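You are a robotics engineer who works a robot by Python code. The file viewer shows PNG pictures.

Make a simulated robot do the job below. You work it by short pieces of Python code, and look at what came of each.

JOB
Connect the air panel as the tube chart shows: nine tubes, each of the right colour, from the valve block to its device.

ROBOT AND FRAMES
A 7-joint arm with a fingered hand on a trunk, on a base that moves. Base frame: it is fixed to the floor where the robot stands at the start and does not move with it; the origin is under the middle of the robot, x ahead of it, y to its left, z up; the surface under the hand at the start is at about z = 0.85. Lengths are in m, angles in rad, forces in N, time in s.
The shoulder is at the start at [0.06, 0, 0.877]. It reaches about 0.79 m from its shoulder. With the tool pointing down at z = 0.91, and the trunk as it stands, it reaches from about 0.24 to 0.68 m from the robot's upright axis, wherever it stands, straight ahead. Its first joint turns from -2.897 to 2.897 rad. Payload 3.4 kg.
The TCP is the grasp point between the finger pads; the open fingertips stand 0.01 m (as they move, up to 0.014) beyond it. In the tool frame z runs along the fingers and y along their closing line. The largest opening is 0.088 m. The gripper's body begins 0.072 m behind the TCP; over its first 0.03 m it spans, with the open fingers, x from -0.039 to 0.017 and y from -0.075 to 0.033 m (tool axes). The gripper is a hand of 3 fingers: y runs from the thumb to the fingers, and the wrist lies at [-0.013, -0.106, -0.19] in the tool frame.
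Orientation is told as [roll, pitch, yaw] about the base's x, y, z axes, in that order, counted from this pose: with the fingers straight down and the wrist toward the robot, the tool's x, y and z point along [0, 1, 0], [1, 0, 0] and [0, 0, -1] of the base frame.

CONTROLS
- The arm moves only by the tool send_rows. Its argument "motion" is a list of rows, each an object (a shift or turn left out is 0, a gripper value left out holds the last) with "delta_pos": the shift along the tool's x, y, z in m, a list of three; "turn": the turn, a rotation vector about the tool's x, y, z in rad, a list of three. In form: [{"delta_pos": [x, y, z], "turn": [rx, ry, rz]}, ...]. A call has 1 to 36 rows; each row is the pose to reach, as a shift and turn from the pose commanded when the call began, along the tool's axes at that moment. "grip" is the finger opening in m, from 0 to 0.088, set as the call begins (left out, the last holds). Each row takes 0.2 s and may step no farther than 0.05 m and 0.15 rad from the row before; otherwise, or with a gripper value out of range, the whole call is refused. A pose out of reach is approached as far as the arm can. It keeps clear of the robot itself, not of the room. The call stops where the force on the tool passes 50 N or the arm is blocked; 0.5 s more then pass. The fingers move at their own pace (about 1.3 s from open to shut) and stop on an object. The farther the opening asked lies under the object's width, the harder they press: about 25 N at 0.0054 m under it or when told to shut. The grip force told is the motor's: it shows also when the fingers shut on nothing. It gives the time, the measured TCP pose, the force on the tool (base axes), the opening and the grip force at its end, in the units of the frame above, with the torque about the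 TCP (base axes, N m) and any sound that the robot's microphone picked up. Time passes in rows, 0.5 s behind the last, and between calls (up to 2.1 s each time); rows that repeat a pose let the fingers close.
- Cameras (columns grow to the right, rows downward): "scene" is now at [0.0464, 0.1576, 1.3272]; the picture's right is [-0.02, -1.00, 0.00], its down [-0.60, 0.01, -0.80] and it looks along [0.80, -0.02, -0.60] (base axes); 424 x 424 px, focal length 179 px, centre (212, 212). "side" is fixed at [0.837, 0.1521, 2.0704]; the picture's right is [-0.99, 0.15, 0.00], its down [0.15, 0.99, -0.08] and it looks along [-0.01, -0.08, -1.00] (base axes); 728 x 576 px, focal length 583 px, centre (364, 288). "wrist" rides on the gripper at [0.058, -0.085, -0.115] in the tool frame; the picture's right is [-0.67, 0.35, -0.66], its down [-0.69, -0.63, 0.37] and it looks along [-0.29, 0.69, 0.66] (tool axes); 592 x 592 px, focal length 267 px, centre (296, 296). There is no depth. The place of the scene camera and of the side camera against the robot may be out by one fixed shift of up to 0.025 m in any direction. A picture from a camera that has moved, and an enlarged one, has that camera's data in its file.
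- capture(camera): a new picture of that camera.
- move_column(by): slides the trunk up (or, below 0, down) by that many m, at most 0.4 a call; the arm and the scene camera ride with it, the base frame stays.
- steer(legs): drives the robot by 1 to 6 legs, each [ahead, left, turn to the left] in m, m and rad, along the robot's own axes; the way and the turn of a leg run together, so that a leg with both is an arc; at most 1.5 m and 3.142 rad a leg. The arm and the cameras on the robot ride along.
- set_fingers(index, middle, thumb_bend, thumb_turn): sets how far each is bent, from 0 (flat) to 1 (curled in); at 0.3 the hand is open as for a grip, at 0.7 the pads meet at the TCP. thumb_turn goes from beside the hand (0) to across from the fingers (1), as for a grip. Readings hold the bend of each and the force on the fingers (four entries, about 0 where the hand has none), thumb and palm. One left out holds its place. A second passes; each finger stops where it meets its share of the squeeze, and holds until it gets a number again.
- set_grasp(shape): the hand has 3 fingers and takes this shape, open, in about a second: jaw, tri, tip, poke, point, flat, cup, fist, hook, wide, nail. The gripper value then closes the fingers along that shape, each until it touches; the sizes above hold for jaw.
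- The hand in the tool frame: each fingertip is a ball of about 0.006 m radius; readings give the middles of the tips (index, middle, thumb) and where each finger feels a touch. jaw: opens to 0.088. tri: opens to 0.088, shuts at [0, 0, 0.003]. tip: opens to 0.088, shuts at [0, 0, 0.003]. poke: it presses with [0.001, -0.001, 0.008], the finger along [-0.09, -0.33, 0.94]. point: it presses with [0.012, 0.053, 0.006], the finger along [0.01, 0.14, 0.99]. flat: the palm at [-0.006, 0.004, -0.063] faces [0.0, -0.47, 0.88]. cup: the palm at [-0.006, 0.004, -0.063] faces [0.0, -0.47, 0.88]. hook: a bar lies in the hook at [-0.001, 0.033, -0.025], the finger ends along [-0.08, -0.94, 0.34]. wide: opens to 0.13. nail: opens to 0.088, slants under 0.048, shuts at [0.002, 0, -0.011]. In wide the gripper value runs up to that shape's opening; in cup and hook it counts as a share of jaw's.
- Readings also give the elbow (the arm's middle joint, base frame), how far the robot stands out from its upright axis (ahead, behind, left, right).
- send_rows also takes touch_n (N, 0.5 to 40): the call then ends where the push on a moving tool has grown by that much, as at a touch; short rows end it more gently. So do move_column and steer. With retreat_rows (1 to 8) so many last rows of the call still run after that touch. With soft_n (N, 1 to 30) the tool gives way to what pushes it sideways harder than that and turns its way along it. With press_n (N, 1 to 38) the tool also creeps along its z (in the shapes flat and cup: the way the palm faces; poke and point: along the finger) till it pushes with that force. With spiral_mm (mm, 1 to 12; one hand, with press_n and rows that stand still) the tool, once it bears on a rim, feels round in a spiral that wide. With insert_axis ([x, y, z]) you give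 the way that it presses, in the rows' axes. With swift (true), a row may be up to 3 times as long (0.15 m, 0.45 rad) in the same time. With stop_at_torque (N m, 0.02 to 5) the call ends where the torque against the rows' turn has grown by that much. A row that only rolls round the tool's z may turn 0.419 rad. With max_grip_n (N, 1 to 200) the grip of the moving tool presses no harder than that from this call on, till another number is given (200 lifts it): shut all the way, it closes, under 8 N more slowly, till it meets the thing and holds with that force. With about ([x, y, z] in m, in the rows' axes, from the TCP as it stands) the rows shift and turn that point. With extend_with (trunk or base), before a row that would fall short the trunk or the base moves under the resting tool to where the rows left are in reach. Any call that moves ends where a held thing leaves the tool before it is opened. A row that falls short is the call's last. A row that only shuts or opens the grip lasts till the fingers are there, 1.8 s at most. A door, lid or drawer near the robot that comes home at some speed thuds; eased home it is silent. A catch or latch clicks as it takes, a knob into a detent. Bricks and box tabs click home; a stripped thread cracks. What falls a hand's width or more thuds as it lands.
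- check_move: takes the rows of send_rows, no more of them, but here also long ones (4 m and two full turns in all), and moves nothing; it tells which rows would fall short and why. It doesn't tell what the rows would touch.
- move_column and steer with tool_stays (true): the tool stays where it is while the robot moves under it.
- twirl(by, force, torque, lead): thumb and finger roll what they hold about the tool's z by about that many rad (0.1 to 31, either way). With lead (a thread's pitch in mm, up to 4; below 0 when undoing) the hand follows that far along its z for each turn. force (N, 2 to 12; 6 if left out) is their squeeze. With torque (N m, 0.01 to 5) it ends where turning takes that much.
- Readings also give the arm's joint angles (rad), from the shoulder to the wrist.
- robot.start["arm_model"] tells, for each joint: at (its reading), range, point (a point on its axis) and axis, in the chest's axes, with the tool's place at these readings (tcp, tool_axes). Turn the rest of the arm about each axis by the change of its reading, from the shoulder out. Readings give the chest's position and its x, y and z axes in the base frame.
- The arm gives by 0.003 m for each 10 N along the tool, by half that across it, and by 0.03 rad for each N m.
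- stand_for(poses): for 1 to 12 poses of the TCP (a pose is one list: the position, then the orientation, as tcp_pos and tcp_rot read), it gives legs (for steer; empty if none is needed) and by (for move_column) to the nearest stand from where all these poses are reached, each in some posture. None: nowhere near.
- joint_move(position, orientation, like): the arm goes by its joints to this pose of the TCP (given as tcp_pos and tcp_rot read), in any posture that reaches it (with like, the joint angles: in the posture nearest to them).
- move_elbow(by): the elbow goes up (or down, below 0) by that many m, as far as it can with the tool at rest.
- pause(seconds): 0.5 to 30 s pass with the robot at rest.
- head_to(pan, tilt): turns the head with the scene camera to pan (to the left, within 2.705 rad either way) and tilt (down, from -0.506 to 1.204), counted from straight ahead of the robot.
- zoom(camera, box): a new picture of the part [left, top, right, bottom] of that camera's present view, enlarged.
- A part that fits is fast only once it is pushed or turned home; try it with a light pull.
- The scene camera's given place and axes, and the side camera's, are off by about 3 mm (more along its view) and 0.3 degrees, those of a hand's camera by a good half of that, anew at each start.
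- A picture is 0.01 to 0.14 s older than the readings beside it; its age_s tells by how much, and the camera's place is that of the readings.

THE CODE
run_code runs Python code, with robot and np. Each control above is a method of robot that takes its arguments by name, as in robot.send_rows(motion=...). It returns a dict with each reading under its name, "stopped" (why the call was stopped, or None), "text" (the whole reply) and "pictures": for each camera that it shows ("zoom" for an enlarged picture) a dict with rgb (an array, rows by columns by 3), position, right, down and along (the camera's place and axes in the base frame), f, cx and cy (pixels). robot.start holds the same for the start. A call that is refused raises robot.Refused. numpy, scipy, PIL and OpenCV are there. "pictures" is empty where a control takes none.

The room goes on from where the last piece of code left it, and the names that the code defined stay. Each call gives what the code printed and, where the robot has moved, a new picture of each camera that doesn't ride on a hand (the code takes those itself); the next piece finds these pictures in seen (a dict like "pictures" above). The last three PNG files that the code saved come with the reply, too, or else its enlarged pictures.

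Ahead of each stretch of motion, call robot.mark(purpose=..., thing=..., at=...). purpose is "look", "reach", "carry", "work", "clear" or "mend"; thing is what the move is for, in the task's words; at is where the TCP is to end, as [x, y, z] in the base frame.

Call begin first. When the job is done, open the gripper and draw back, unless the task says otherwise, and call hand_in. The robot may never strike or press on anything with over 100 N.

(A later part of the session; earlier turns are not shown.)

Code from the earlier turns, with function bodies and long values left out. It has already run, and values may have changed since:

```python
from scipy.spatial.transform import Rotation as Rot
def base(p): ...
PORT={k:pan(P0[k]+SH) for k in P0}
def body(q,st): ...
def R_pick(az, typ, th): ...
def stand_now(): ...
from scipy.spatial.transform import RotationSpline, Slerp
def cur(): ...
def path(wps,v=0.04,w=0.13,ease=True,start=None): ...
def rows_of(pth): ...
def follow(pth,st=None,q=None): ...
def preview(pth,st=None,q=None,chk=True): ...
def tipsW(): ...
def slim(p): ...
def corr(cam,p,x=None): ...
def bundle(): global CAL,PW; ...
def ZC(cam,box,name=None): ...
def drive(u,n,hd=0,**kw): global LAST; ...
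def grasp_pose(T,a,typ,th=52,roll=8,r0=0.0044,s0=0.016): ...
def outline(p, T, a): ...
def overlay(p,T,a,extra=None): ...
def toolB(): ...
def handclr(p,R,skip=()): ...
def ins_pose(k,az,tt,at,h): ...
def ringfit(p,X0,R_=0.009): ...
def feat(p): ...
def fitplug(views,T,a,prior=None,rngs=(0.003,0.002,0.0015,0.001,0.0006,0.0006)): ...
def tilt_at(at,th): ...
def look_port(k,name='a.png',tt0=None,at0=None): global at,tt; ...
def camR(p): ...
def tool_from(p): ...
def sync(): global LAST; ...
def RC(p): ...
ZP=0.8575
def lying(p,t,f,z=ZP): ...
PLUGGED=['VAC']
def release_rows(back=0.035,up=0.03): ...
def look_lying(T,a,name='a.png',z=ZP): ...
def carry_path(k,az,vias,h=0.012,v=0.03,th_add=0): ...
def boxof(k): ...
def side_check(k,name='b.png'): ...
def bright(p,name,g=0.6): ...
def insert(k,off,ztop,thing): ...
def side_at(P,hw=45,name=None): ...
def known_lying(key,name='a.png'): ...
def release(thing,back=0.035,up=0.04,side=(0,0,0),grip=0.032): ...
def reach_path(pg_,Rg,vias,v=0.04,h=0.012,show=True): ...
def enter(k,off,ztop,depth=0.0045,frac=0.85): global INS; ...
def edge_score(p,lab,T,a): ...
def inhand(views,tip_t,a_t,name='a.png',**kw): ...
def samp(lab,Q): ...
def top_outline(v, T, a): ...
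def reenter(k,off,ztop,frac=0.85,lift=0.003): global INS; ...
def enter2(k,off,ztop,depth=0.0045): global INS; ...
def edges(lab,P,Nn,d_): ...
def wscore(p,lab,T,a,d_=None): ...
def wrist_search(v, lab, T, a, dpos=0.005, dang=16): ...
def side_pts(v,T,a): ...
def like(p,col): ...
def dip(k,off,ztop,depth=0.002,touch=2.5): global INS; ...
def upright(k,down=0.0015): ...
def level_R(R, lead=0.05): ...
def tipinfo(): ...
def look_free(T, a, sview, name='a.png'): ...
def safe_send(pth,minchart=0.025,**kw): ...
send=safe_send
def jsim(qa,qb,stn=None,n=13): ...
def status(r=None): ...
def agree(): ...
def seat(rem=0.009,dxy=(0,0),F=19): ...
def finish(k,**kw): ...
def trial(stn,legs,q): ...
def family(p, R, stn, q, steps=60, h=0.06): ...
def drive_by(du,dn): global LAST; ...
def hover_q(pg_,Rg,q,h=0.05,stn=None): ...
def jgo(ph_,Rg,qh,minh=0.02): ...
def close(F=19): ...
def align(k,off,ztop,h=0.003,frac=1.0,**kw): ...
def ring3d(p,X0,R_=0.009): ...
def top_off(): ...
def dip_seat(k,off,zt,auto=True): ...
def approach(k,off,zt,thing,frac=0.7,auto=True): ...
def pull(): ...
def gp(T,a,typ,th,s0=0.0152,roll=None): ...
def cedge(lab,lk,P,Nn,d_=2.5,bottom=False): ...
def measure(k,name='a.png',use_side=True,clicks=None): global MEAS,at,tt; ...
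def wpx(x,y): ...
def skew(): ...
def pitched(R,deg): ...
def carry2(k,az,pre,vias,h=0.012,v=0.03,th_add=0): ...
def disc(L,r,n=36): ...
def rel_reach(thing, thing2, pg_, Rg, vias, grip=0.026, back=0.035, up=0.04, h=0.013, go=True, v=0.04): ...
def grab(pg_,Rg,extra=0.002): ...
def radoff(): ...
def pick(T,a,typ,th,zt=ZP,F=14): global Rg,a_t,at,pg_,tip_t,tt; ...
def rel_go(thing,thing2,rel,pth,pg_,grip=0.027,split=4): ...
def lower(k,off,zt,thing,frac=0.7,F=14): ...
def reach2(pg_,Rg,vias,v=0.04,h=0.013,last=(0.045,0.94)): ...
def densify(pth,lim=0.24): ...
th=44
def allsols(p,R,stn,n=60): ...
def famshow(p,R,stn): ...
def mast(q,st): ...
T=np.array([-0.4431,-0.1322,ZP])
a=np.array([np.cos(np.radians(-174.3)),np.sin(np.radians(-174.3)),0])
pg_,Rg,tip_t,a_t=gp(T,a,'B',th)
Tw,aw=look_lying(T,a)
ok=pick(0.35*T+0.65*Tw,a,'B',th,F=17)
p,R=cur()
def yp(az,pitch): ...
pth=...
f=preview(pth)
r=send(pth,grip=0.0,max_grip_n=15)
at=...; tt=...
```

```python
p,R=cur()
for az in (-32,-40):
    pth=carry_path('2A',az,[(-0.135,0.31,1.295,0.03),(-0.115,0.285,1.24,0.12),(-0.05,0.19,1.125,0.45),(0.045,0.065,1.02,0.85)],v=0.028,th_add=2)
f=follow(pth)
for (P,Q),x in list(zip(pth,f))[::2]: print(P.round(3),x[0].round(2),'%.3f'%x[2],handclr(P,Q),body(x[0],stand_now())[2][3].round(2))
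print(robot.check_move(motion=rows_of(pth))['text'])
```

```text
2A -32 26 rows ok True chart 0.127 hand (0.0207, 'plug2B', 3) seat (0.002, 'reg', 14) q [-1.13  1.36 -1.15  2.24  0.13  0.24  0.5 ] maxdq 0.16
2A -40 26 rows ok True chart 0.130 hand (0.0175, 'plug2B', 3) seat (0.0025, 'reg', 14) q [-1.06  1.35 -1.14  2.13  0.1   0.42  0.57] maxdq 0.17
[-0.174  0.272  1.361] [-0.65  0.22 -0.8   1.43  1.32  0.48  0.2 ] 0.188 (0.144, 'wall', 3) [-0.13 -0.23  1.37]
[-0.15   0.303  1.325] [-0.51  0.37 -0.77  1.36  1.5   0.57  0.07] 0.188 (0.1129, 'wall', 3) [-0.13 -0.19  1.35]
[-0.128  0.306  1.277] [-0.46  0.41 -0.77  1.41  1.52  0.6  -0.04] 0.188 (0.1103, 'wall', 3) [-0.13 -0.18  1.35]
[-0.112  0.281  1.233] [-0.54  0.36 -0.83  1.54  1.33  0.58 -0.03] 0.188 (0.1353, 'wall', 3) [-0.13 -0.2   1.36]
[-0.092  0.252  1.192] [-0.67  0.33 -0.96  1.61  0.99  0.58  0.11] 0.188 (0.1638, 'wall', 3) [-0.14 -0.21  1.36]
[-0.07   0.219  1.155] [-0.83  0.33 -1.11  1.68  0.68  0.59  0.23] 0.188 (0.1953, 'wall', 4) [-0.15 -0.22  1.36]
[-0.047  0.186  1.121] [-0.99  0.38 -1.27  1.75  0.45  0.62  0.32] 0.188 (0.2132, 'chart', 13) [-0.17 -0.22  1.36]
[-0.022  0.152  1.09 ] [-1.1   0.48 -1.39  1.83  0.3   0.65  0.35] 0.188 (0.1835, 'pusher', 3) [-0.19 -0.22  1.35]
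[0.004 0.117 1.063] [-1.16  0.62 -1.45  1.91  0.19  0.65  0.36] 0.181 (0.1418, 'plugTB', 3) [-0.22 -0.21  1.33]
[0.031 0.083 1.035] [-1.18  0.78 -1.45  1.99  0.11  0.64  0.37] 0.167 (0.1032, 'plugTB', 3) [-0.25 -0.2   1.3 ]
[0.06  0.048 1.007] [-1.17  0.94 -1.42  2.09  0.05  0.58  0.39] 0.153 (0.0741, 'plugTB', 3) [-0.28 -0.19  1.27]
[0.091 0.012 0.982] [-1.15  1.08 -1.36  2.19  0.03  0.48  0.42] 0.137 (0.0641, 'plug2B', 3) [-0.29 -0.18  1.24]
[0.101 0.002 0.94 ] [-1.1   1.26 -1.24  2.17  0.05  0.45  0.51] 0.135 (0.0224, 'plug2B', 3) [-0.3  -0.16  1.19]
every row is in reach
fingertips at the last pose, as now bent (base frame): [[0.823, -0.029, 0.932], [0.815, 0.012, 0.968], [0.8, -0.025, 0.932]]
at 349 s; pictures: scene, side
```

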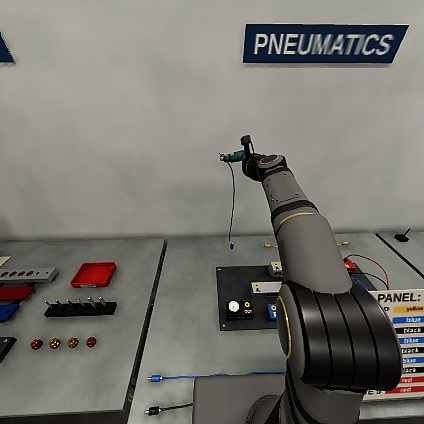

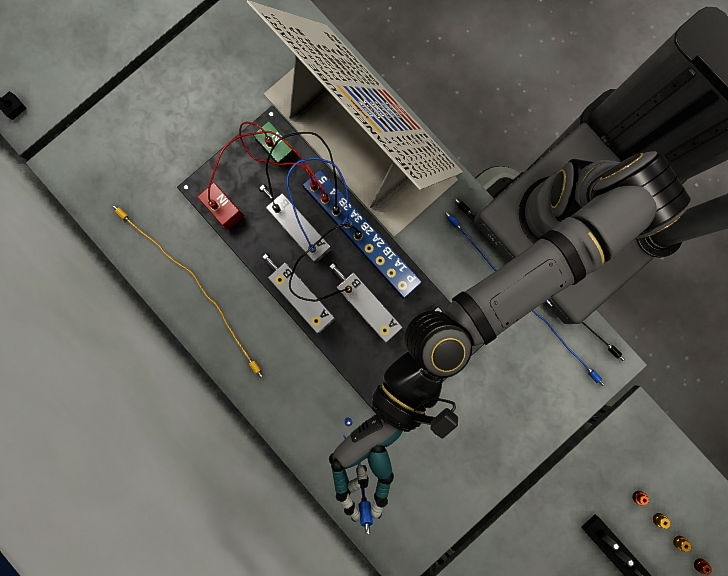

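```python
azs=(0,-10,-20,-28,-35,-42,-48,-55,-62,-70)
print('      ',azs)
for k in ('2A','1B','1A','P','TA','REG','PA','PB'):
    for t_d in (46,52,58):
        au=tilt_at(at,t_d);t2=au*0.0245+np.array([0,-0.001,0.003])
        print(k,t_d,[int(1000*handclr(*ins_pose(k,az,t2,au,-0.015))[0]) for az in azs],handclr(*ins_pose(k,-42,t2,au,-0.015))[1:])
    if k in('2A','1B','1A','TA'): PLUGGED.append(k)
for k in ('2A','1B','1A','TA'): PLUGGED.remove(k)
print(PLUGGED)
```

```text
(0, -10, -20, -28, -35, -42, -48, -55, -62, -70)
2A 46 [10, 10, 10, 10, 10, 10, 10, 9, 5, 2] ('valve', 0)
2A 52 [9, 9, 9, 9, 9, 9, 9, 9, 6, 2] ('valve', 0)
2A 58 [8, 8, 4, -2, -3, -2, 3, -2, -2, -2] ('reg', 14)
1B 46 [10, 10, 10, 10, 10, 10, 10, 9, 5, 2] ('valve', 0)
1B 52 [9, 9, 9, 7, 7, 7, 9, 9, 6, 2] ('reg', 14)
1B 58 [8, 8, -1, -7, -7, -7, 3, 8, 7, 0] ('reg', 14)
1A 46 [10, 10, 10, 9, 9, 9, 10, 9, 5, 2] ('dial', 14)
1A 52 [9, 9, 4, -4, -4, -4, 6, 9, 6, 2] ('dial', 14)
1A 58 [8, 8, -1, -19, -19, -13, 3, 8, 7, 3] ('dial', 14)
P 46 [10, 10, 10, 9, 9, 9, 11, 9, 5, 2] ('dial', 14)
P 52 [9, 9, 4, -4, -4, -4, 6, 9, 6, 2] ('dial', 14)
P 58 [8, 8, -1, -14, -13, -12, 3, 9, 7, 3] ('dial', 14)
TA 46 [11, 11, 11, 11, 12, 12, 12, 12, 11, 11] ('tamp', 0)
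TA 52 [9, 10, 10, 10, 11, 11, 11, 11, 11, 10] ('tamp', 0)
TA 58 [3, 8, 9, 9, 10, 10, 10, 11, 10, 9] ('tamp', 0)
REG 46 [5, 2, 0, 0, -1, -1, -1, -1, -1, -1] ('dial', 0)
REG 52 [3, 0, -1, -2, -2, -2, -2, -2, -2, -2] ('dial', 0)
REG 58 [2, 0, -2, -3, -3, -3, -3, -3, -3, -3] ('dial', 0)
PA 46 [11, 11, 11, 11, 12, 12, 12, 12, 11, 10] ('pusher', 0)
PA 52 [10, 10, 10, 10, 11, 11, 11, 11, 10, 10] ('pusher', 0)
PA 58 [8, 8, 9, 9, 10, 10, 10, 11, 10, 9] ('pusher', 0)
PB 46 [11, 11, 11, 11, 11, 11, 11, 11, 11, 11] ('pusher', 0)
PB 52 [10, 10, 10, 10, 10, 10, 10, 10, 10, 10] ('pusher', 0)
PB 58 [8, 8, 8, 8, 8, 8, 8, 8, 8, 8] ('pusher', 0)
['VAC', '5', '4', 'BL', '3B', 'GB', '3A', 'GA', '2B', 'TB']
at 349 s; pictures: none, as the robot has not moved
```

```python
pth=carry_path('2A',-48,[(-0.135,0.31,1.295,0.03),(-0.115,0.285,1.24,0.12),(-0.05,0.185,1.125,0.45),(0.04,0.055,1.02,0.85)],v=0.028,th_add=0)
robot.mark(purpose='carry',thing='blue tube to VALVE 2A',at=list(base(pth[-1][0])))
r=send(pth,grip=0.0,max_grip_n=17);skew()
if not r['stopped']: off,zt=measure('2A')
vz=ZC('side',[265,205,445,435],'b.png')
```

```text
2A -48 26 rows ok True chart 0.129 hand (0.0135, 'plug2B', 3) seat (0.011, 'plug2B', 3) q [-0.98  1.31 -1.13  2.05  0.07  0.55  0.64] maxdq 0.18
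t 354.8 | tcp [0.1017 0.0002 0.9325] F [ 0.1  0.4 -0.4] w 0.0105 gf 7.3 q [-1.    1.24 -1.2   2.08  0.04  0.58  0.58] chest 1.119 clr 0.131
tip distance 0.0210 radial skew 0.0005 axial -0.0011 gf 7.3 touch [[0.0015, 0.0062, 0.0024], None, [0.0009, -0.008, 0.0025]]
wrist only: score 13.0 ring-tip [ 0.0005  0.0005 -0.016 ] axis [-0.0938  0.0658 -0.9934]
side: top score 0.91 depth -0.0016 lateral 0.0002; bottom score 0.83 dd 0.0022
joint: ring-tip [-0.001   0.0009 -0.0158] axis [-0.0127  0.0441 -0.9989] theta 55.5 ring [0.0996 0.0015 0.8917] ft [[0.0016, 0.0094, 0.0038], [0.001, -0.0116, 0.0027]]
at 356 s; pictures: scene, side, a.png, b.png
```

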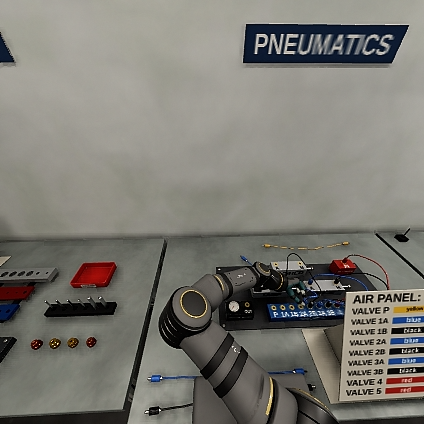

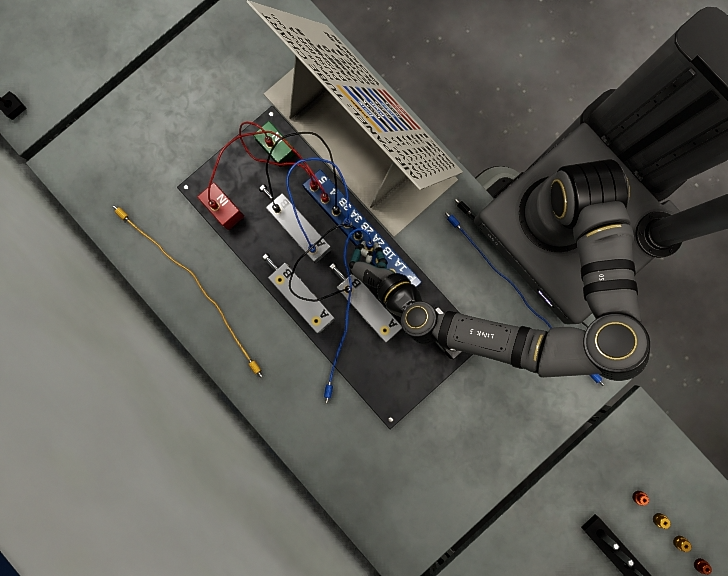

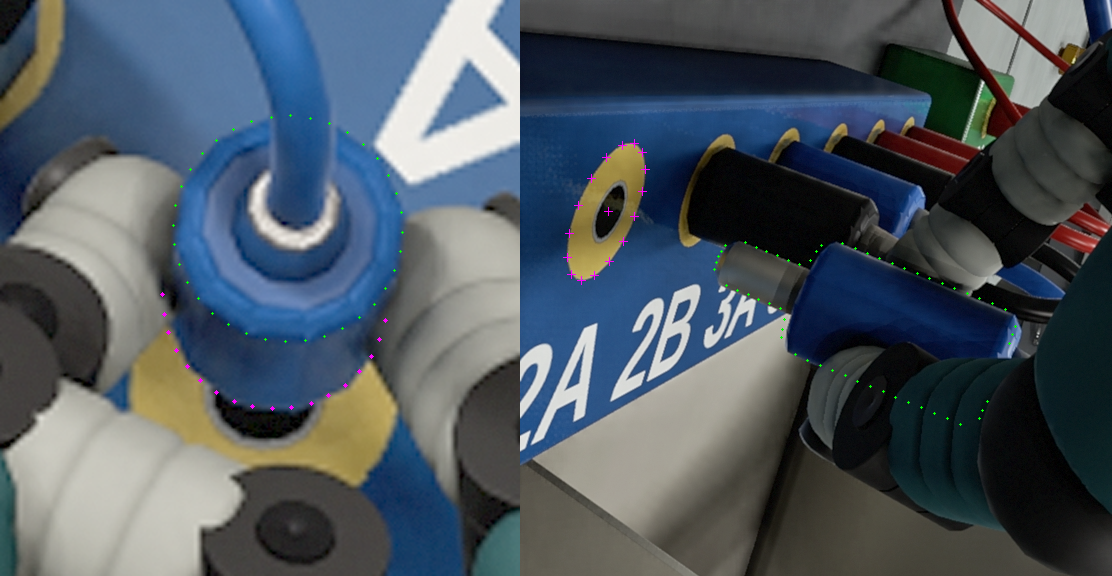

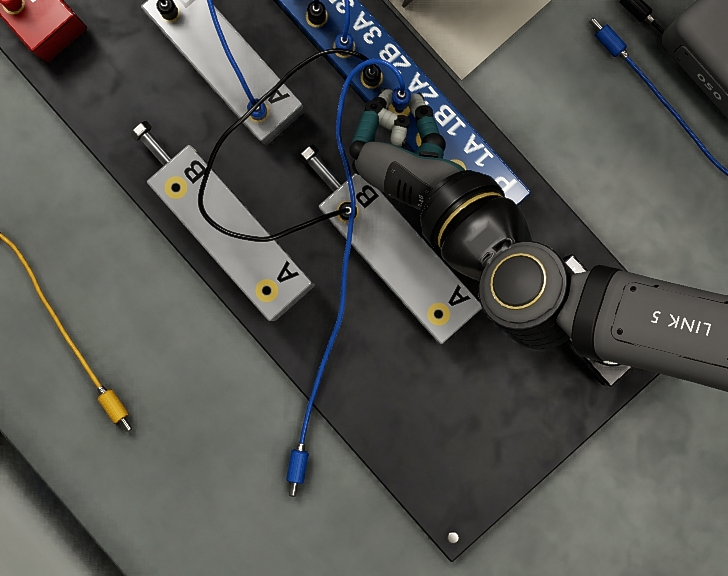

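```python
off,zt=lower('2A',off,zt,'blue tube into VALVE 2A',frac=0.4,F=15)
```

```text
seat clearance (0.012, 'tamp', 14)
t 356.8 | tcp [0.1017 0.0017 0.922 ] F [-0.4 -0.4 -0.5] w 0.0096 gf 6.9 q [-0.98  1.27 -1.17  2.05  0.04  0.58  0.59] chest 1.119 clr 0.131
wrist only: score 12.9 ring-tip [-0.0039  0.0026 -0.0043] axis [ 0.0475 -0.0342 -0.9983]
side: top score 0.91 depth -0.0003 lateral 0.0005; bottom score 0.54 dd -0.0020
joint: ring-tip [-0.0009  0.0018 -0.0045] axis [-0.0252 -0.0147 -0.9996] theta 54.2 ring [0.101  0.0016 0.8932] ft [[-0.0003, 0.0105, 0.0036], [-0.0002, -0.013, 0.0034]]
agree 0.0032
tip distance 0.0235 radial skew 0.0002 axial -0.0000 gf 6.9 touch [[0.0001, 0.0051, 0.0036], None, [0.0002, -0.0081, 0.0015]]
at 357 s; pictures: scene, side, b.png
```

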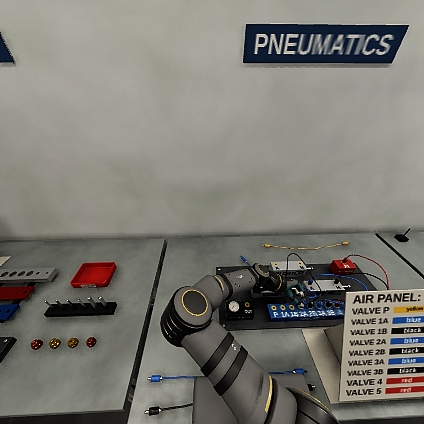

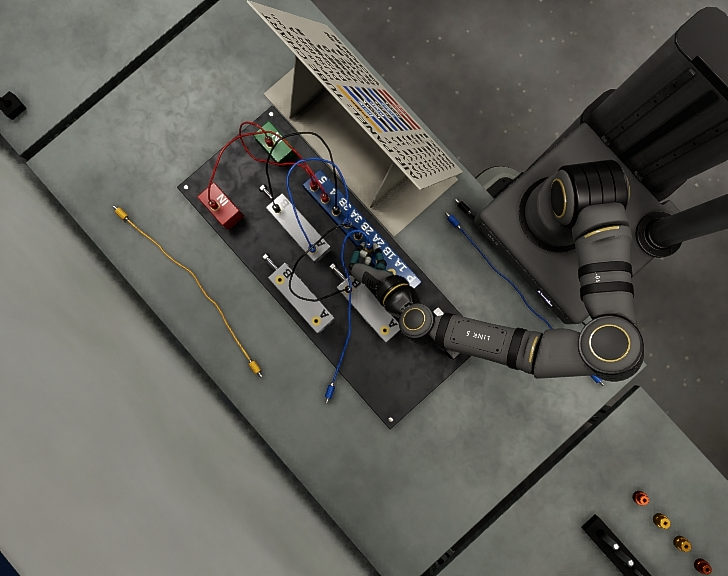

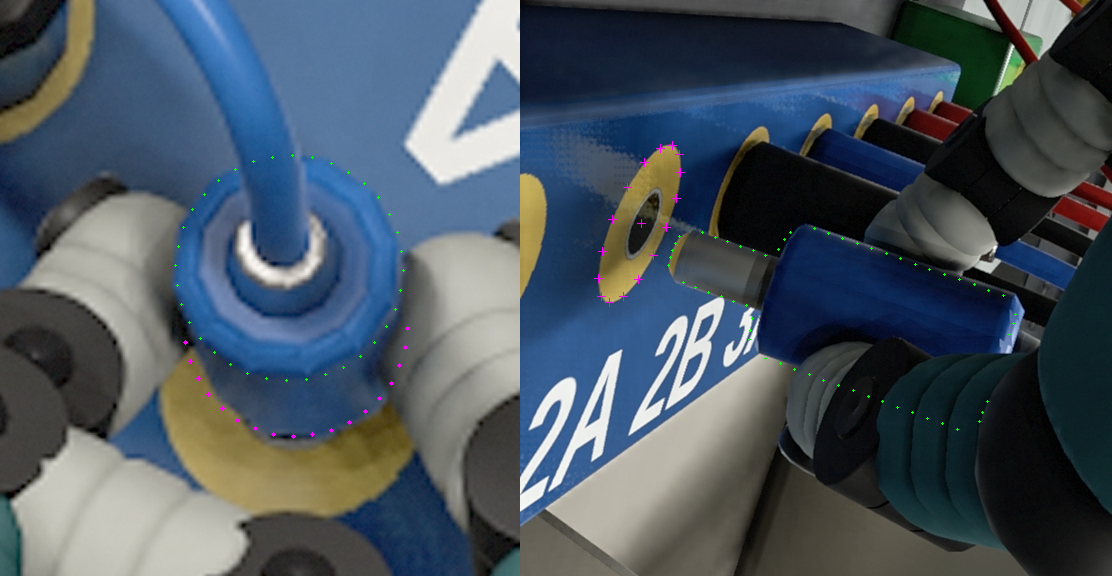

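```python
dip_seat('2A',off,zt);skew()
```

```text
t 359.9 | tcp [0.101  0.0038 0.9148] F [-0.2 -0.5 -0.4] w 0.0091 gf 14.6 q [-0.97  1.28 -1.16  2.03  0.05  0.58  0.61] chest 1.118 clr 0.132
   > stopped in row 9: the force on the tool changed by as much as was asked; the commanded pose now lies on the ro
depth 0.0042 [[0.001, 0.0092, 0.0027], [-0.0071, -0.0023, -0.05], [0.0008, -0.0118, 0.0021]]
   thumb-index dz 0.0002 mid y -0.0013 mid [0.1009 0.0015 0.9131]
wrist only: score 12.4 ring-tip [-0.0026  0.0006  0.003 ] axis [ 0.037  -0.057  -0.9977]
side: top score 0.97 depth -0.0005 lateral 0.0001; bottom score 0.83 dd -0.0012
joint: ring-tip [-0.0005  0.0001  0.0028] axis [-0.0062 -0.0457 -0.9989] theta 52.1 ring [0.1002 0.0013 0.8924] ft [[0.001, 0.0092, 0.0027], [0.0008, -0.0118, 0.0021]]
lateral 0.0001 depth 0.0030 top [-0.0008 -0.0016]
t 362.3 | tcp [0.0998 0.0024 0.9051] F [0.3 0.5 9.5] w 0.008 gf 18.8 q [-0.97  1.31 -1.13  2.02  0.06  0.58  0.63] chest 1.118 clr 0.132
   > heard: snap
   thumb-index dz 0.0005 mid y -0.0010 mid [0.1008 0.0009 0.904 ]
sank 0.0102
t 363.9 | tcp [0.1    0.0022 0.9077] F [ 0.3 -0.8 -6.1] w 0.0082 gf 18.8 q [-0.97  1.3  -1.14  2.04  0.05  0.58  0.62] chest 1.118 clr 0.130
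   > mean force: [-0.56, -0.59, -4.89]
SEATED 2A pull -6.1
tip distance 0.0211 radial skew 0.0032 axial -0.0003 gf 18.8 touch [[0.0004, 0.0051, 0.0025], None, [0.0013, -0.0082, 0.0019]]
at 364 s; pictures: scene, side, c.png, a.png
```

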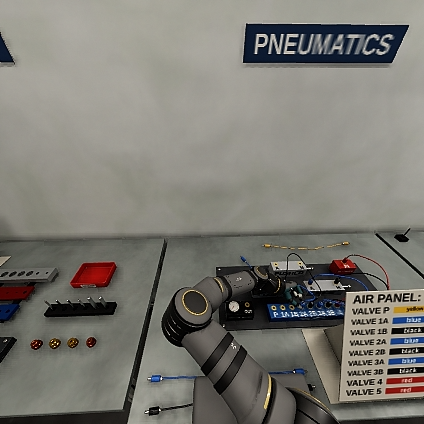

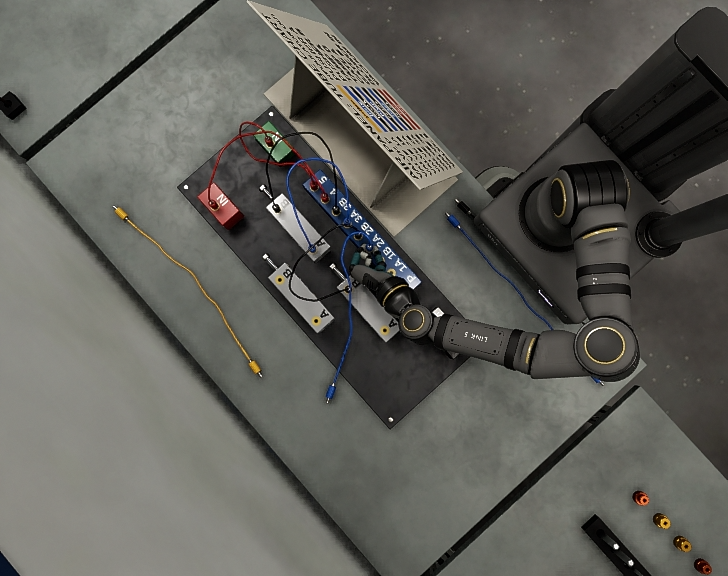

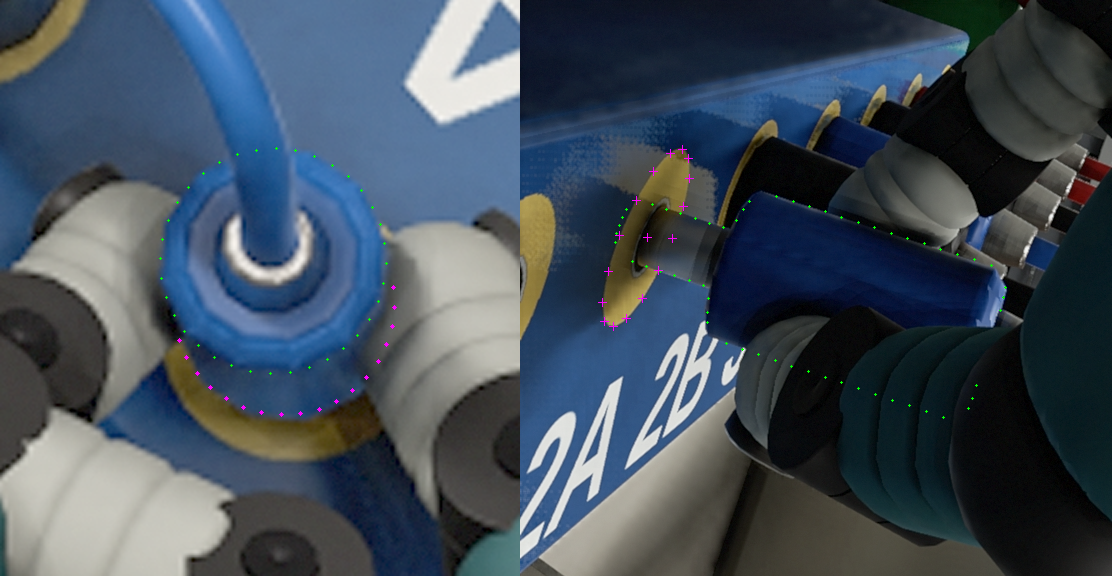

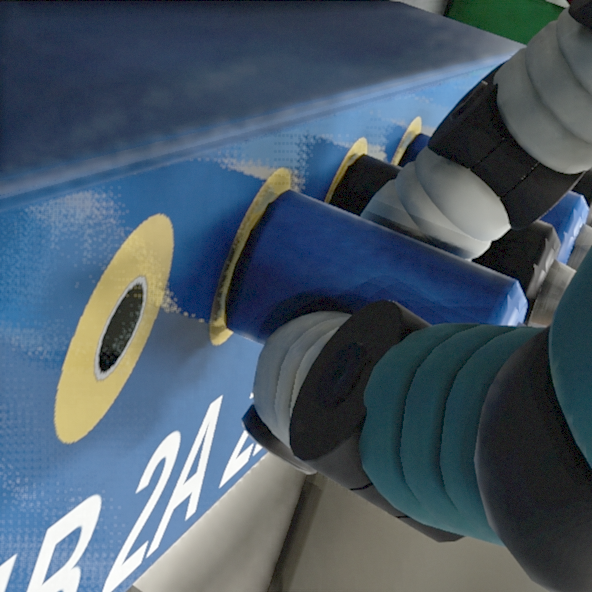

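```python
tv=ZC('side',[297,365,367,421],'a.png')
release('blue tube at VALVE 2A',back=0.04,up=0.035,side=(-0.006,-0.005,0),grip=0.026)
tv=ZC('side',[297,365,367,421],'a.png');vz=ZC('side',[265,205,445,435],'b.png')
```

```text
t 366.0 | tcp [0.0729 0.0212 0.9645] F [0.2 0.6 0.1] w 0.029 gf 0.0 q [-1.06  1.18 -1.25  2.   -0.    0.74  0.56] chest 1.118 clr 0.171
at 366 s; pictures: scene, side, a.png, b.png
```

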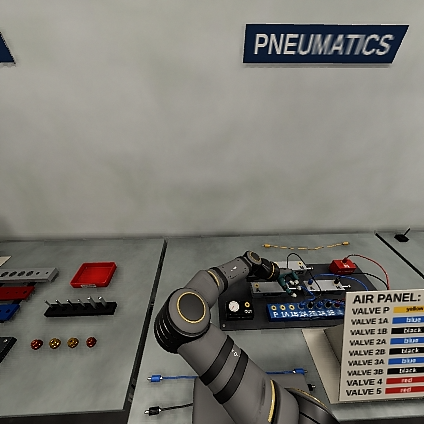

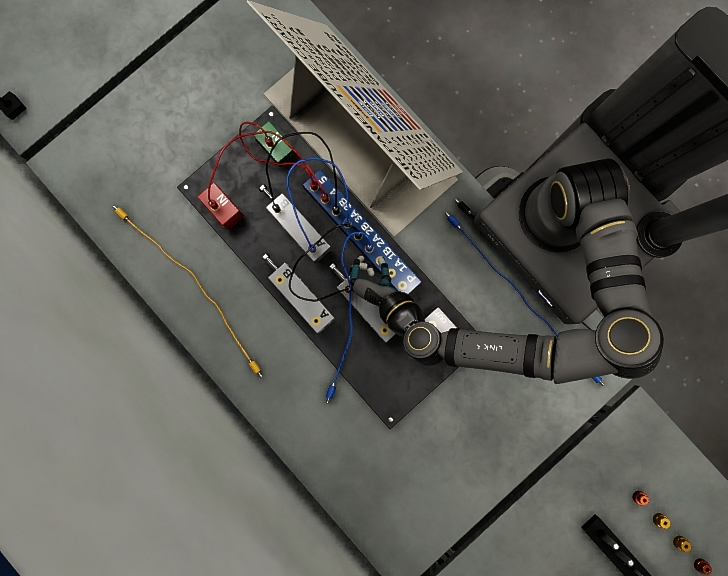

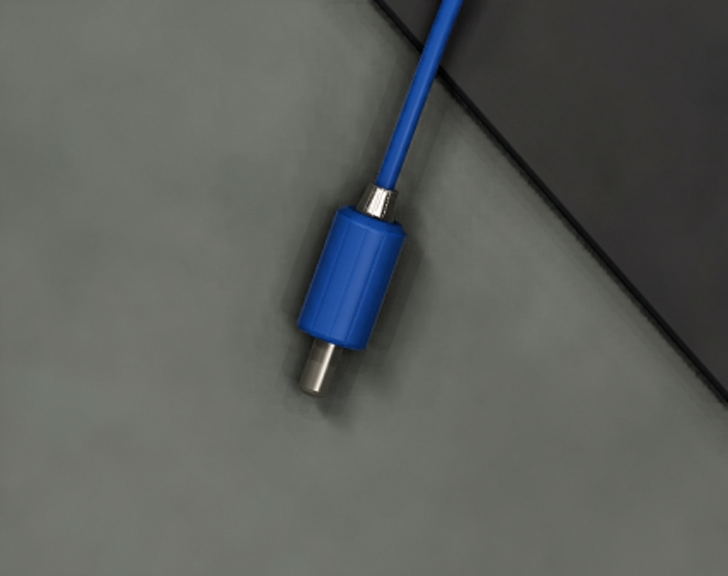

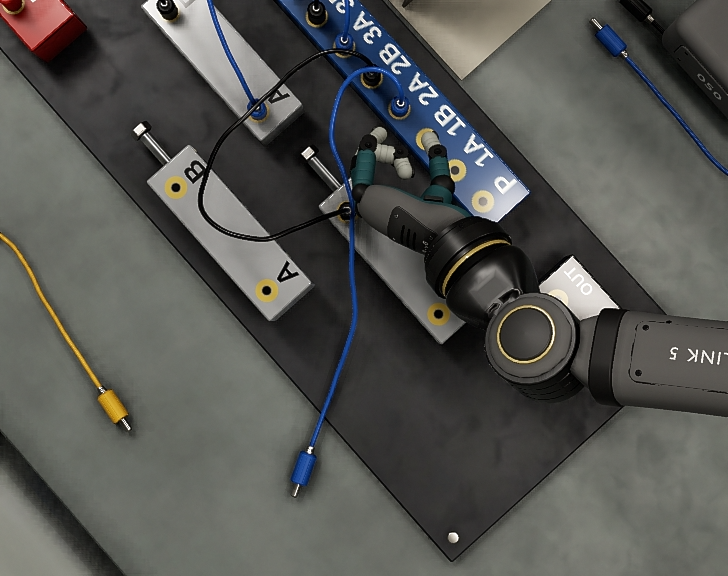

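```python
T,a=lying(tv,(312,396),(383,187));th=46
pg_,Rg,tip_t,a_t=gp(T,a,'B',th)
pth=reach2(pg_,Rg,[(0.01,0.06,1.005,0.25),(-0.05,0.18,0.975,0.7)],v=0.035,last=(0.04,0.94))
f=follow(pth)
for (P,Q),x in list(zip(pth,f))[::2]: print(P.round(3),x[0].round(2),'%.3f'%x[2],handclr(P,Q),body(x[0],stand_now())[2][3].round(2))
```

```text
clicks [-0.0779  0.2766  0.8575] len 0.0438 az 119.5 | fit [-0.0774  0.2766  0.8575] az 118.6
15 rows ok True chart 0.155 hand (0.0247, 'plate', 0) at grasp (0.0142, 'plate', 1) q [-0.13  0.9  -0.15  1.8   0.42 -0.49  0.94] maxdq 0.33 min|J6| 0.05 elbow [-0.12 -0.09  1.25]
[0.062 0.025 0.974] [-1.1   1.13 -1.29  2.01  0.01  0.75  0.56] 0.178 (0.0507, 'plugTB', 3) [-0.29 -0.17  1.22]
[0.023 0.048 1.002] [-1.2   0.97 -1.39  2.01  0.08  0.78  0.6 ] 0.181 (0.0719, 'plugTB', 3) [-0.29 -0.19  1.26]
[-0.005  0.079  1.004] [-1.22  0.89 -1.41  1.99  0.19  0.72  0.68] 0.187 (0.0835, 'plugTB', 3) [-0.28 -0.2   1.28]
[-0.028  0.119  0.996] [-1.18  0.83 -1.35  1.97  0.31  0.6   0.75] 0.187 (0.0971, 'plugTB', 3) [-0.27 -0.2   1.29]
[-0.045  0.162  0.982] [-1.07  0.79 -1.23  1.95  0.46  0.41  0.8 ] 0.187 (0.0951, 'pusher', 3) [-0.25 -0.19  1.29]
[-0.054  0.206  0.959] [-0.83  0.73 -0.96  1.92  0.62  0.14  0.77] 0.187 (0.0876, 'pusher', 3) [-0.22 -0.16  1.3 ]
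[-0.06   0.245  0.91 ] [-0.3   0.74 -0.35  1.86  0.58 -0.27  0.78] 0.170 (0.0555, 'plate', 0) [-0.14 -0.11  1.29]
[-0.065  0.253  0.873] [-0.14  0.86 -0.16  1.82  0.43 -0.47  0.93] 0.156 (0.0247, 'plate', 0) [-0.12 -0.09  1.26]
at 366 s; pictures: none, as the robot has not moved
```

```python
pth=densify(pth,0.26)
robot.mark(purpose='reach',thing='free end of the blue tube, for TAMP A',at=list(base(pg_)))
send(pth,grip=0.028)
Tw,aw=look_lying(T,a)
```

```text
t 369.9 | tcp [-0.0638  0.254   0.8731] F [-0.3 -0.8  0.4] w 0.0296 gf 0.1 q [-0.16  0.87 -0.2   1.82  0.41 -0.46  0.97] chest 1.118 clr 0.158
wrist fit [-0.0774  0.2771  0.8575] d [ 0.      0.0005 -0.    ] az 119.6 [-0.4934  0.8698  0.0033]
at 370 s; pictures: scene, side, a.png
```

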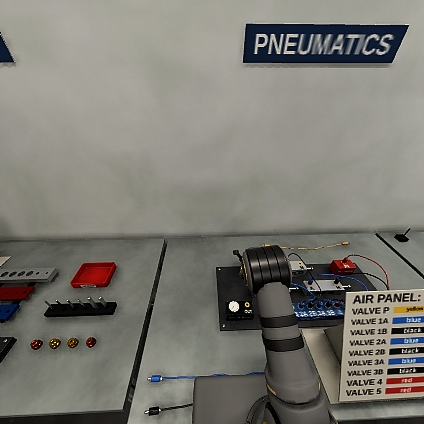

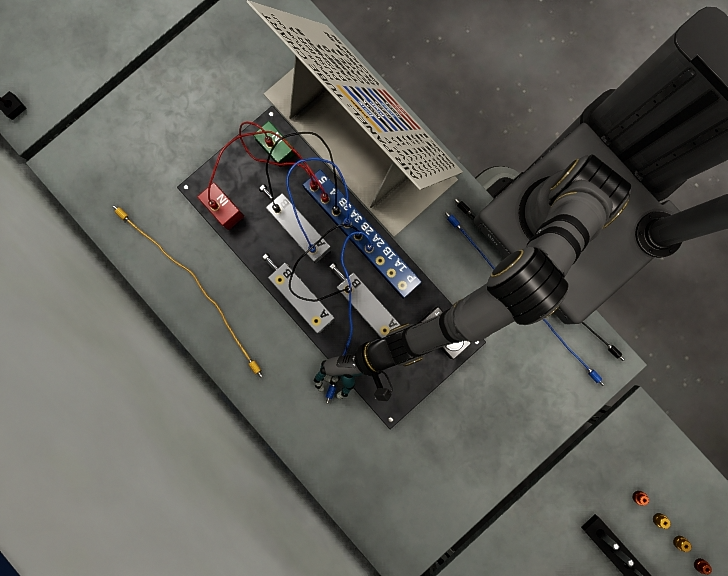

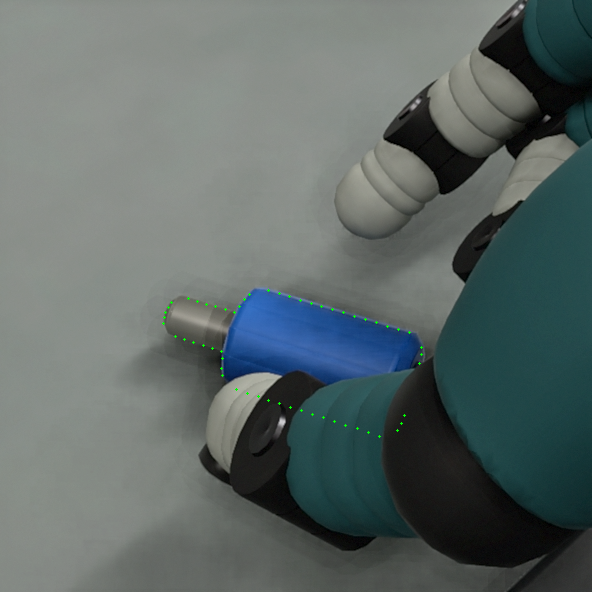

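```python
grab.__defaults__=(0.0015,)
ok=pick((T+Tw)/2,a,'B',th,F=15);print(ok)
pth=densify(carry_path('TA',-42,[(-0.064,0.25,0.895,0.06),(-0.06,0.205,0.965,0.36),(-0.052,0.135,0.99,0.76)],th_add=2,v=0.028),0.26)
f=follow(pth)
for (P,Q),x in list(zip(pth,f))[::2]: print(P.round(3),x[0].round(2),'%.3f'%x[2],handclr(P,Q),body(x[0],stand_now())[2][3].round(2))
```

```text
t 372.1 | tcp [-0.0652  0.2537  0.8601] F [-0.5 -0.2  0.6] w 0.0261 gf 0.0 q [-0.16  0.91 -0.19  1.8   0.41 -0.48  0.98] chest 1.118 clr 0.158
   > stopped in row 6: the force on the tool changed by as much as was asked; the commanded pose now lies on the ro
tips z [np.float64(0.8564), np.float64(0.8584)]
t 374.3 | tcp [-0.0651  0.2541  0.8617] F [0.4 0.6 1.3] w 0.0114 gf 14.6 q [-0.16  0.9  -0.19  1.8   0.41 -0.48  0.98] chest 1.118 clr 0.158
   > mean force: [-0.01, 0.19, 0.28]
[[0.0022, 0.0089, 0.0035], [-0.0063, -0.0032, -0.0483], [-0.0003, -0.0119, 0.0023]]
score 10.2 tip_t [ 0.0163 -0.0021  0.0186] a_t [ 0.7409 -0.0621  0.6687] theta 47.9 tip(panel) [-0.0803  0.2752  0.8595] axis [-0.534   0.8447  0.0352]
tip distance 0.0210 radial skew -0.0008 axial -0.0027 gf 14.6 touch [[0.0008, 0.0059, 0.003], None, [-0.0002, -0.0075, 0.0034]]
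radial offset 0.0014 tips z [0.8603 0.8598]
True
TA -42 16 rows ok True chart 0.164 hand (0.0356, 'tamp', 0) seat (0.0482, 'plate', 0) q [-1.19  1.44 -1.22  1.67  0.26  0.94  0.63] maxdq 0.29
[-0.065  0.253  0.875] [-0.2   0.86 -0.23  1.81  0.46 -0.42  0.93] 0.164 (0.0264, 'plate', 0) [-0.13 -0.09  1.26]
[-0.063  0.244  0.912] [-0.45  0.77 -0.51  1.84  0.68 -0.17  0.7 ] 0.186 (0.0572, 'plate', 0) [-0.17 -0.12  1.28]
[-0.062  0.233  0.933] [-0.72  0.82 -0.82  1.83  0.79  0.05  0.65] 0.187 (0.0769, 'plate', 0) [-0.21 -0.14  1.28]
[-0.061  0.214  0.958] [-0.95  0.92 -1.12  1.82  0.72  0.32  0.7 ] 0.187 (0.097, 'pusher', 3) [-0.25 -0.16  1.26]
[-0.058  0.188  0.975] [-1.06  1.01 -1.27  1.77  0.57  0.55  0.71] 0.187 (0.1021, 'pusher', 3) [-0.28 -0.17  1.25]
[-0.055  0.161  0.986] [-1.12  1.08 -1.34  1.73  0.43  0.73  0.68] 0.187 (0.0998, 'tamp', 0) [-0.29 -0.17  1.23]
[-0.052  0.134  0.99 ] [-1.16  1.15 -1.36  1.71  0.31  0.87  0.63] 0.187 (0.0939, 'tamp', 0) [-0.3  -0.18  1.22]
[-0.048  0.1    0.979] [-1.22  1.24 -1.33  1.74  0.22  0.94  0.58] 0.187 (0.0787, 'tamp', 0) [-0.32 -0.19  1.19]
[-0.047  0.091  0.945] [-1.2   1.35 -1.26  1.7   0.19  0.97  0.6 ] 0.187 (0.0449, 'tamp', 0) [-0.32 -0.18  1.17]
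at 375 s; pictures: scene, side, a.png
```

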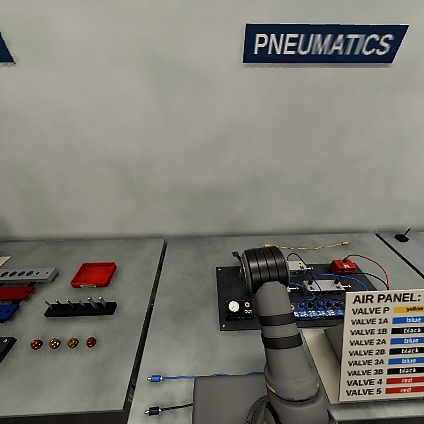

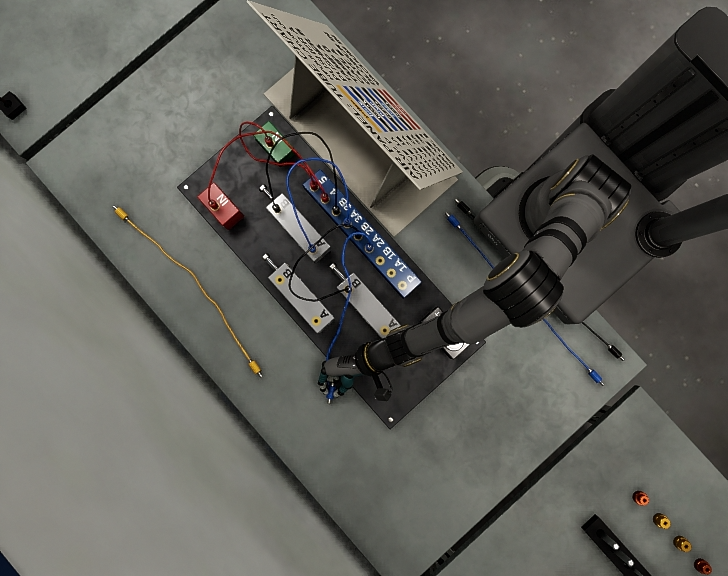

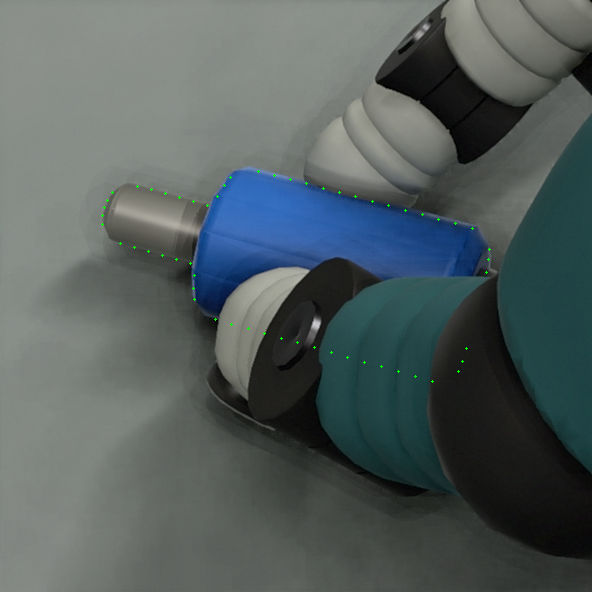

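```python
def grab(pg_,Rg,extra=0.002):
    p,R=cur();h0=p[2]-pg_[2];hs=[h for h in (0.009,0.005) if h<h0-0.002]+[0.002,0.0,-0.0013,-extra]
    r=send([(pg_+[0,0,h],Rg) for h in hs])
    print('tips z',[round(t[2],4) for t in tipsW()[[0,2]]])
def close(F=19):
    r=robot.send_rows(motion=[{}]*5,grip=0.0,max_grip_n=F) if False else None
    p,R=cur();r=send([(p,R)]*5,grip=0.0,max_grip_n=F)
    if r['grasp_force']<0.3*F: r=send([(p,R)]*2)
    print(r['fingertips']);return r
p,R=cur();print(p,pg_)
```

```text
[-0.0665  0.2546  0.8615] [-0.0646  0.2534  0.8602]
at 375 s; pictures: none, as the robot has not moved
```

```python
robot.mark(purpose='mend',thing='blue plug: pinch at its middle',at=list(base(p+[0,0,-0.002])))
d_=np.array([0.0008,-0.0014,0])
r=send([(p+[0,0,-0.0003],R),(p+d_*0.5+[0,0,-0.0012],R),(p+d_+[0,0,-0.002],R)],grip=0.019);print(tipsW()[[0,2]][:,2])
r=close(15);v=ZC('wrist',[225,305,325,405]);tt,at=inhand([v],tip_t,a_t);skew();radoff()
pth=densify(carry_path('TA',-42,[(-0.064,0.25,0.895,0.06),(-0.06,0.205,0.965,0.36),(-0.052,0.135,0.99,0.76)],th_add=2,v=0.028),0.26)
```

```text
t 377.1 | tcp [-0.0648  0.2532  0.8605] F [-0.7 -0.4  2.7] w 0.0216 gf 0.1 q [-0.15  0.91 -0.19  1.8   0.41 -0.48  0.98] chest 1.118 clr 0.157
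[0.8625 0.858 ]
t 378.8 | tcp [-0.0633  0.2533  0.8604] F [-0.7 -0.5  0.5] w 0.0097 gf 6.8 q [-0.15  0.91 -0.19  1.8   0.41 -0.48  0.98] chest 1.118 clr 0.157
   > mean force: [-0.05, 0.22, 1.21]
[[-0.0006, 0.0123, 0.0041], [-0.0082, -0.0026, -0.0462], [0.0011, -0.0118, 0.0031]]
score 9.1 tip_t [ 0.0139 -0.0005  0.0264] a_t [ 0.4884 -0.0539  0.8709] theta 29.3 tip(panel) [-0.0781  0.2757  0.8515] axis [-0.5102  0.8104 -0.2879]
tip distance 0.0242 radial skew 0.0020 axial -0.0000 gf 6.8 touch [[0.0003, 0.008, 0.0044], None, [0.0014, -0.007, 0.0043]]
radial offset -0.0007 tips z [0.8574 0.8596]
TA -42 14 rows ok True chart 0.162 hand (0.043, 'tamp', 0) seat (0.0487, 'reg', 0) q [-1.24  1.21 -1.22  1.93  0.36  0.66  0.62] maxdq 0.28
at 379 s; pictures: scene, side, a.png
```

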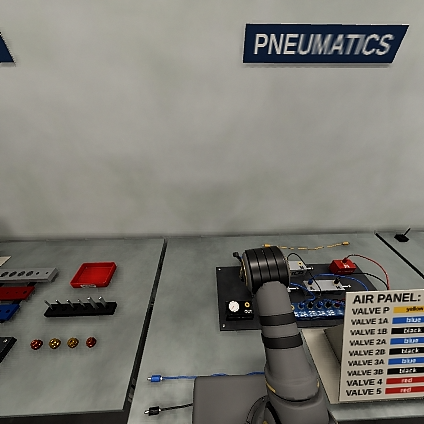

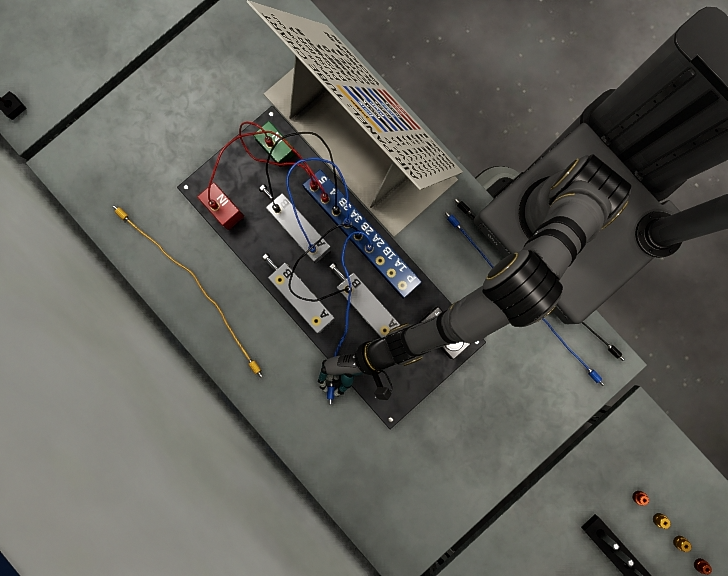

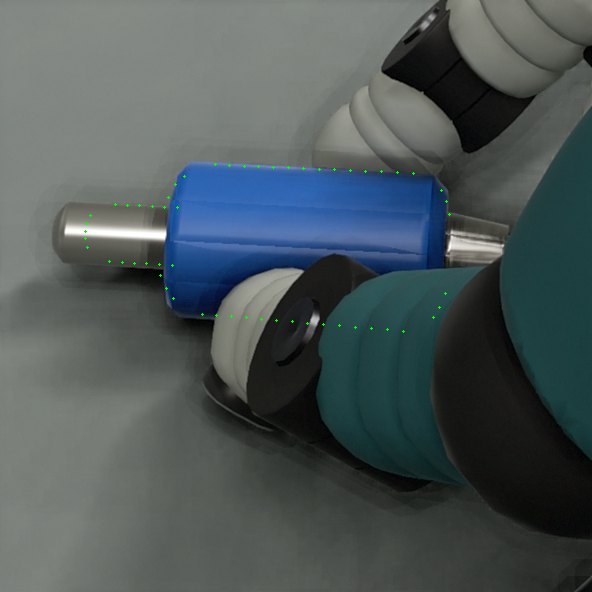

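```python
p,R=cur();vs=side_at(p,24);bright(vs,'b.png',0.7)
print(R[:,1],np.degrees(np.arctan2(R[1,1],R[0,1]))+90)
```

```text
[ 0.877   0.4803 -0.0153] 118.70560217140043
at 379 s; pictures: b.png
```

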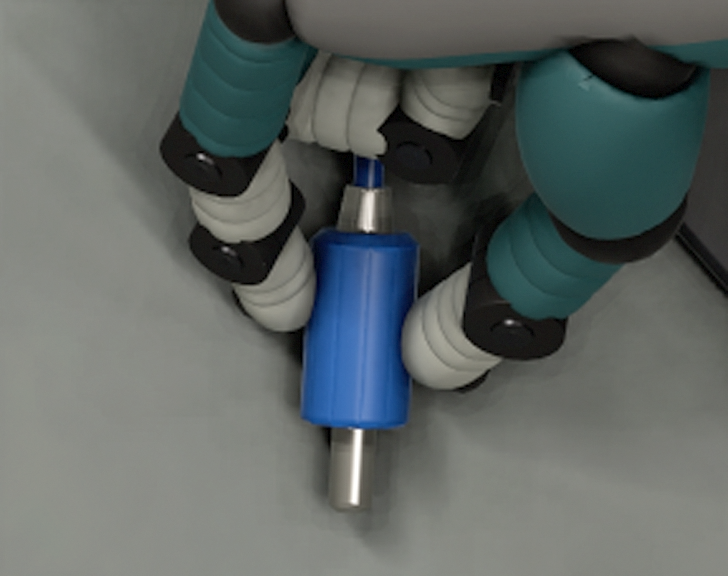

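```python
T,a=lying(vs,(349,508),(368,187))
pg_,Rg,tip_t,a_t=gp(T,a,'B',th);print(pg_-p,handclr(pg_,Rg))
sl=Slerp([0,1],Rot.from_matrix([R,Rg]))
pth=[(p+[0,0,0.001],R),(p+[0,0,0.003],R)]+[(p+(pg_-p)*s+[0,0,0.004],sl(s).as_matrix()) for s in (0.3,0.7,1.0)]
robot.mark(purpose='mend',thing='blue plug: square the pinch',at=list(base(pg_)))
send(pth,grip=0.028)
p,R=cur();vs=side_at(p,24);bright(vs,'b.png',0.7)
Tw,aw=look_lying(T,a)
```

```text
clicks [-0.0836  0.2732  0.8575] len 0.0433 az 135.1 | fit [-0.0838  0.2734  0.8575] az 135.5
[-0.0008  0.0035 -0.0007] (0.0137, 'plate', 1)
t 381.9 | tcp [-0.0645  0.2546  0.864 ] F [-0.8 -0.1  0.4] w 0.0276 gf 0.2 q [ 0.17  0.9   0.04  1.77 -0.22 -0.47  1.12] chest 1.118 clr 0.101
wrist fit [-0.0815  0.2784  0.8575] d [ 0.0023  0.0051 -0.    ] az 129.8 [-0.6398  0.7685  0.0009]
at 382 s; pictures: scene, side, b.png, a.png
```

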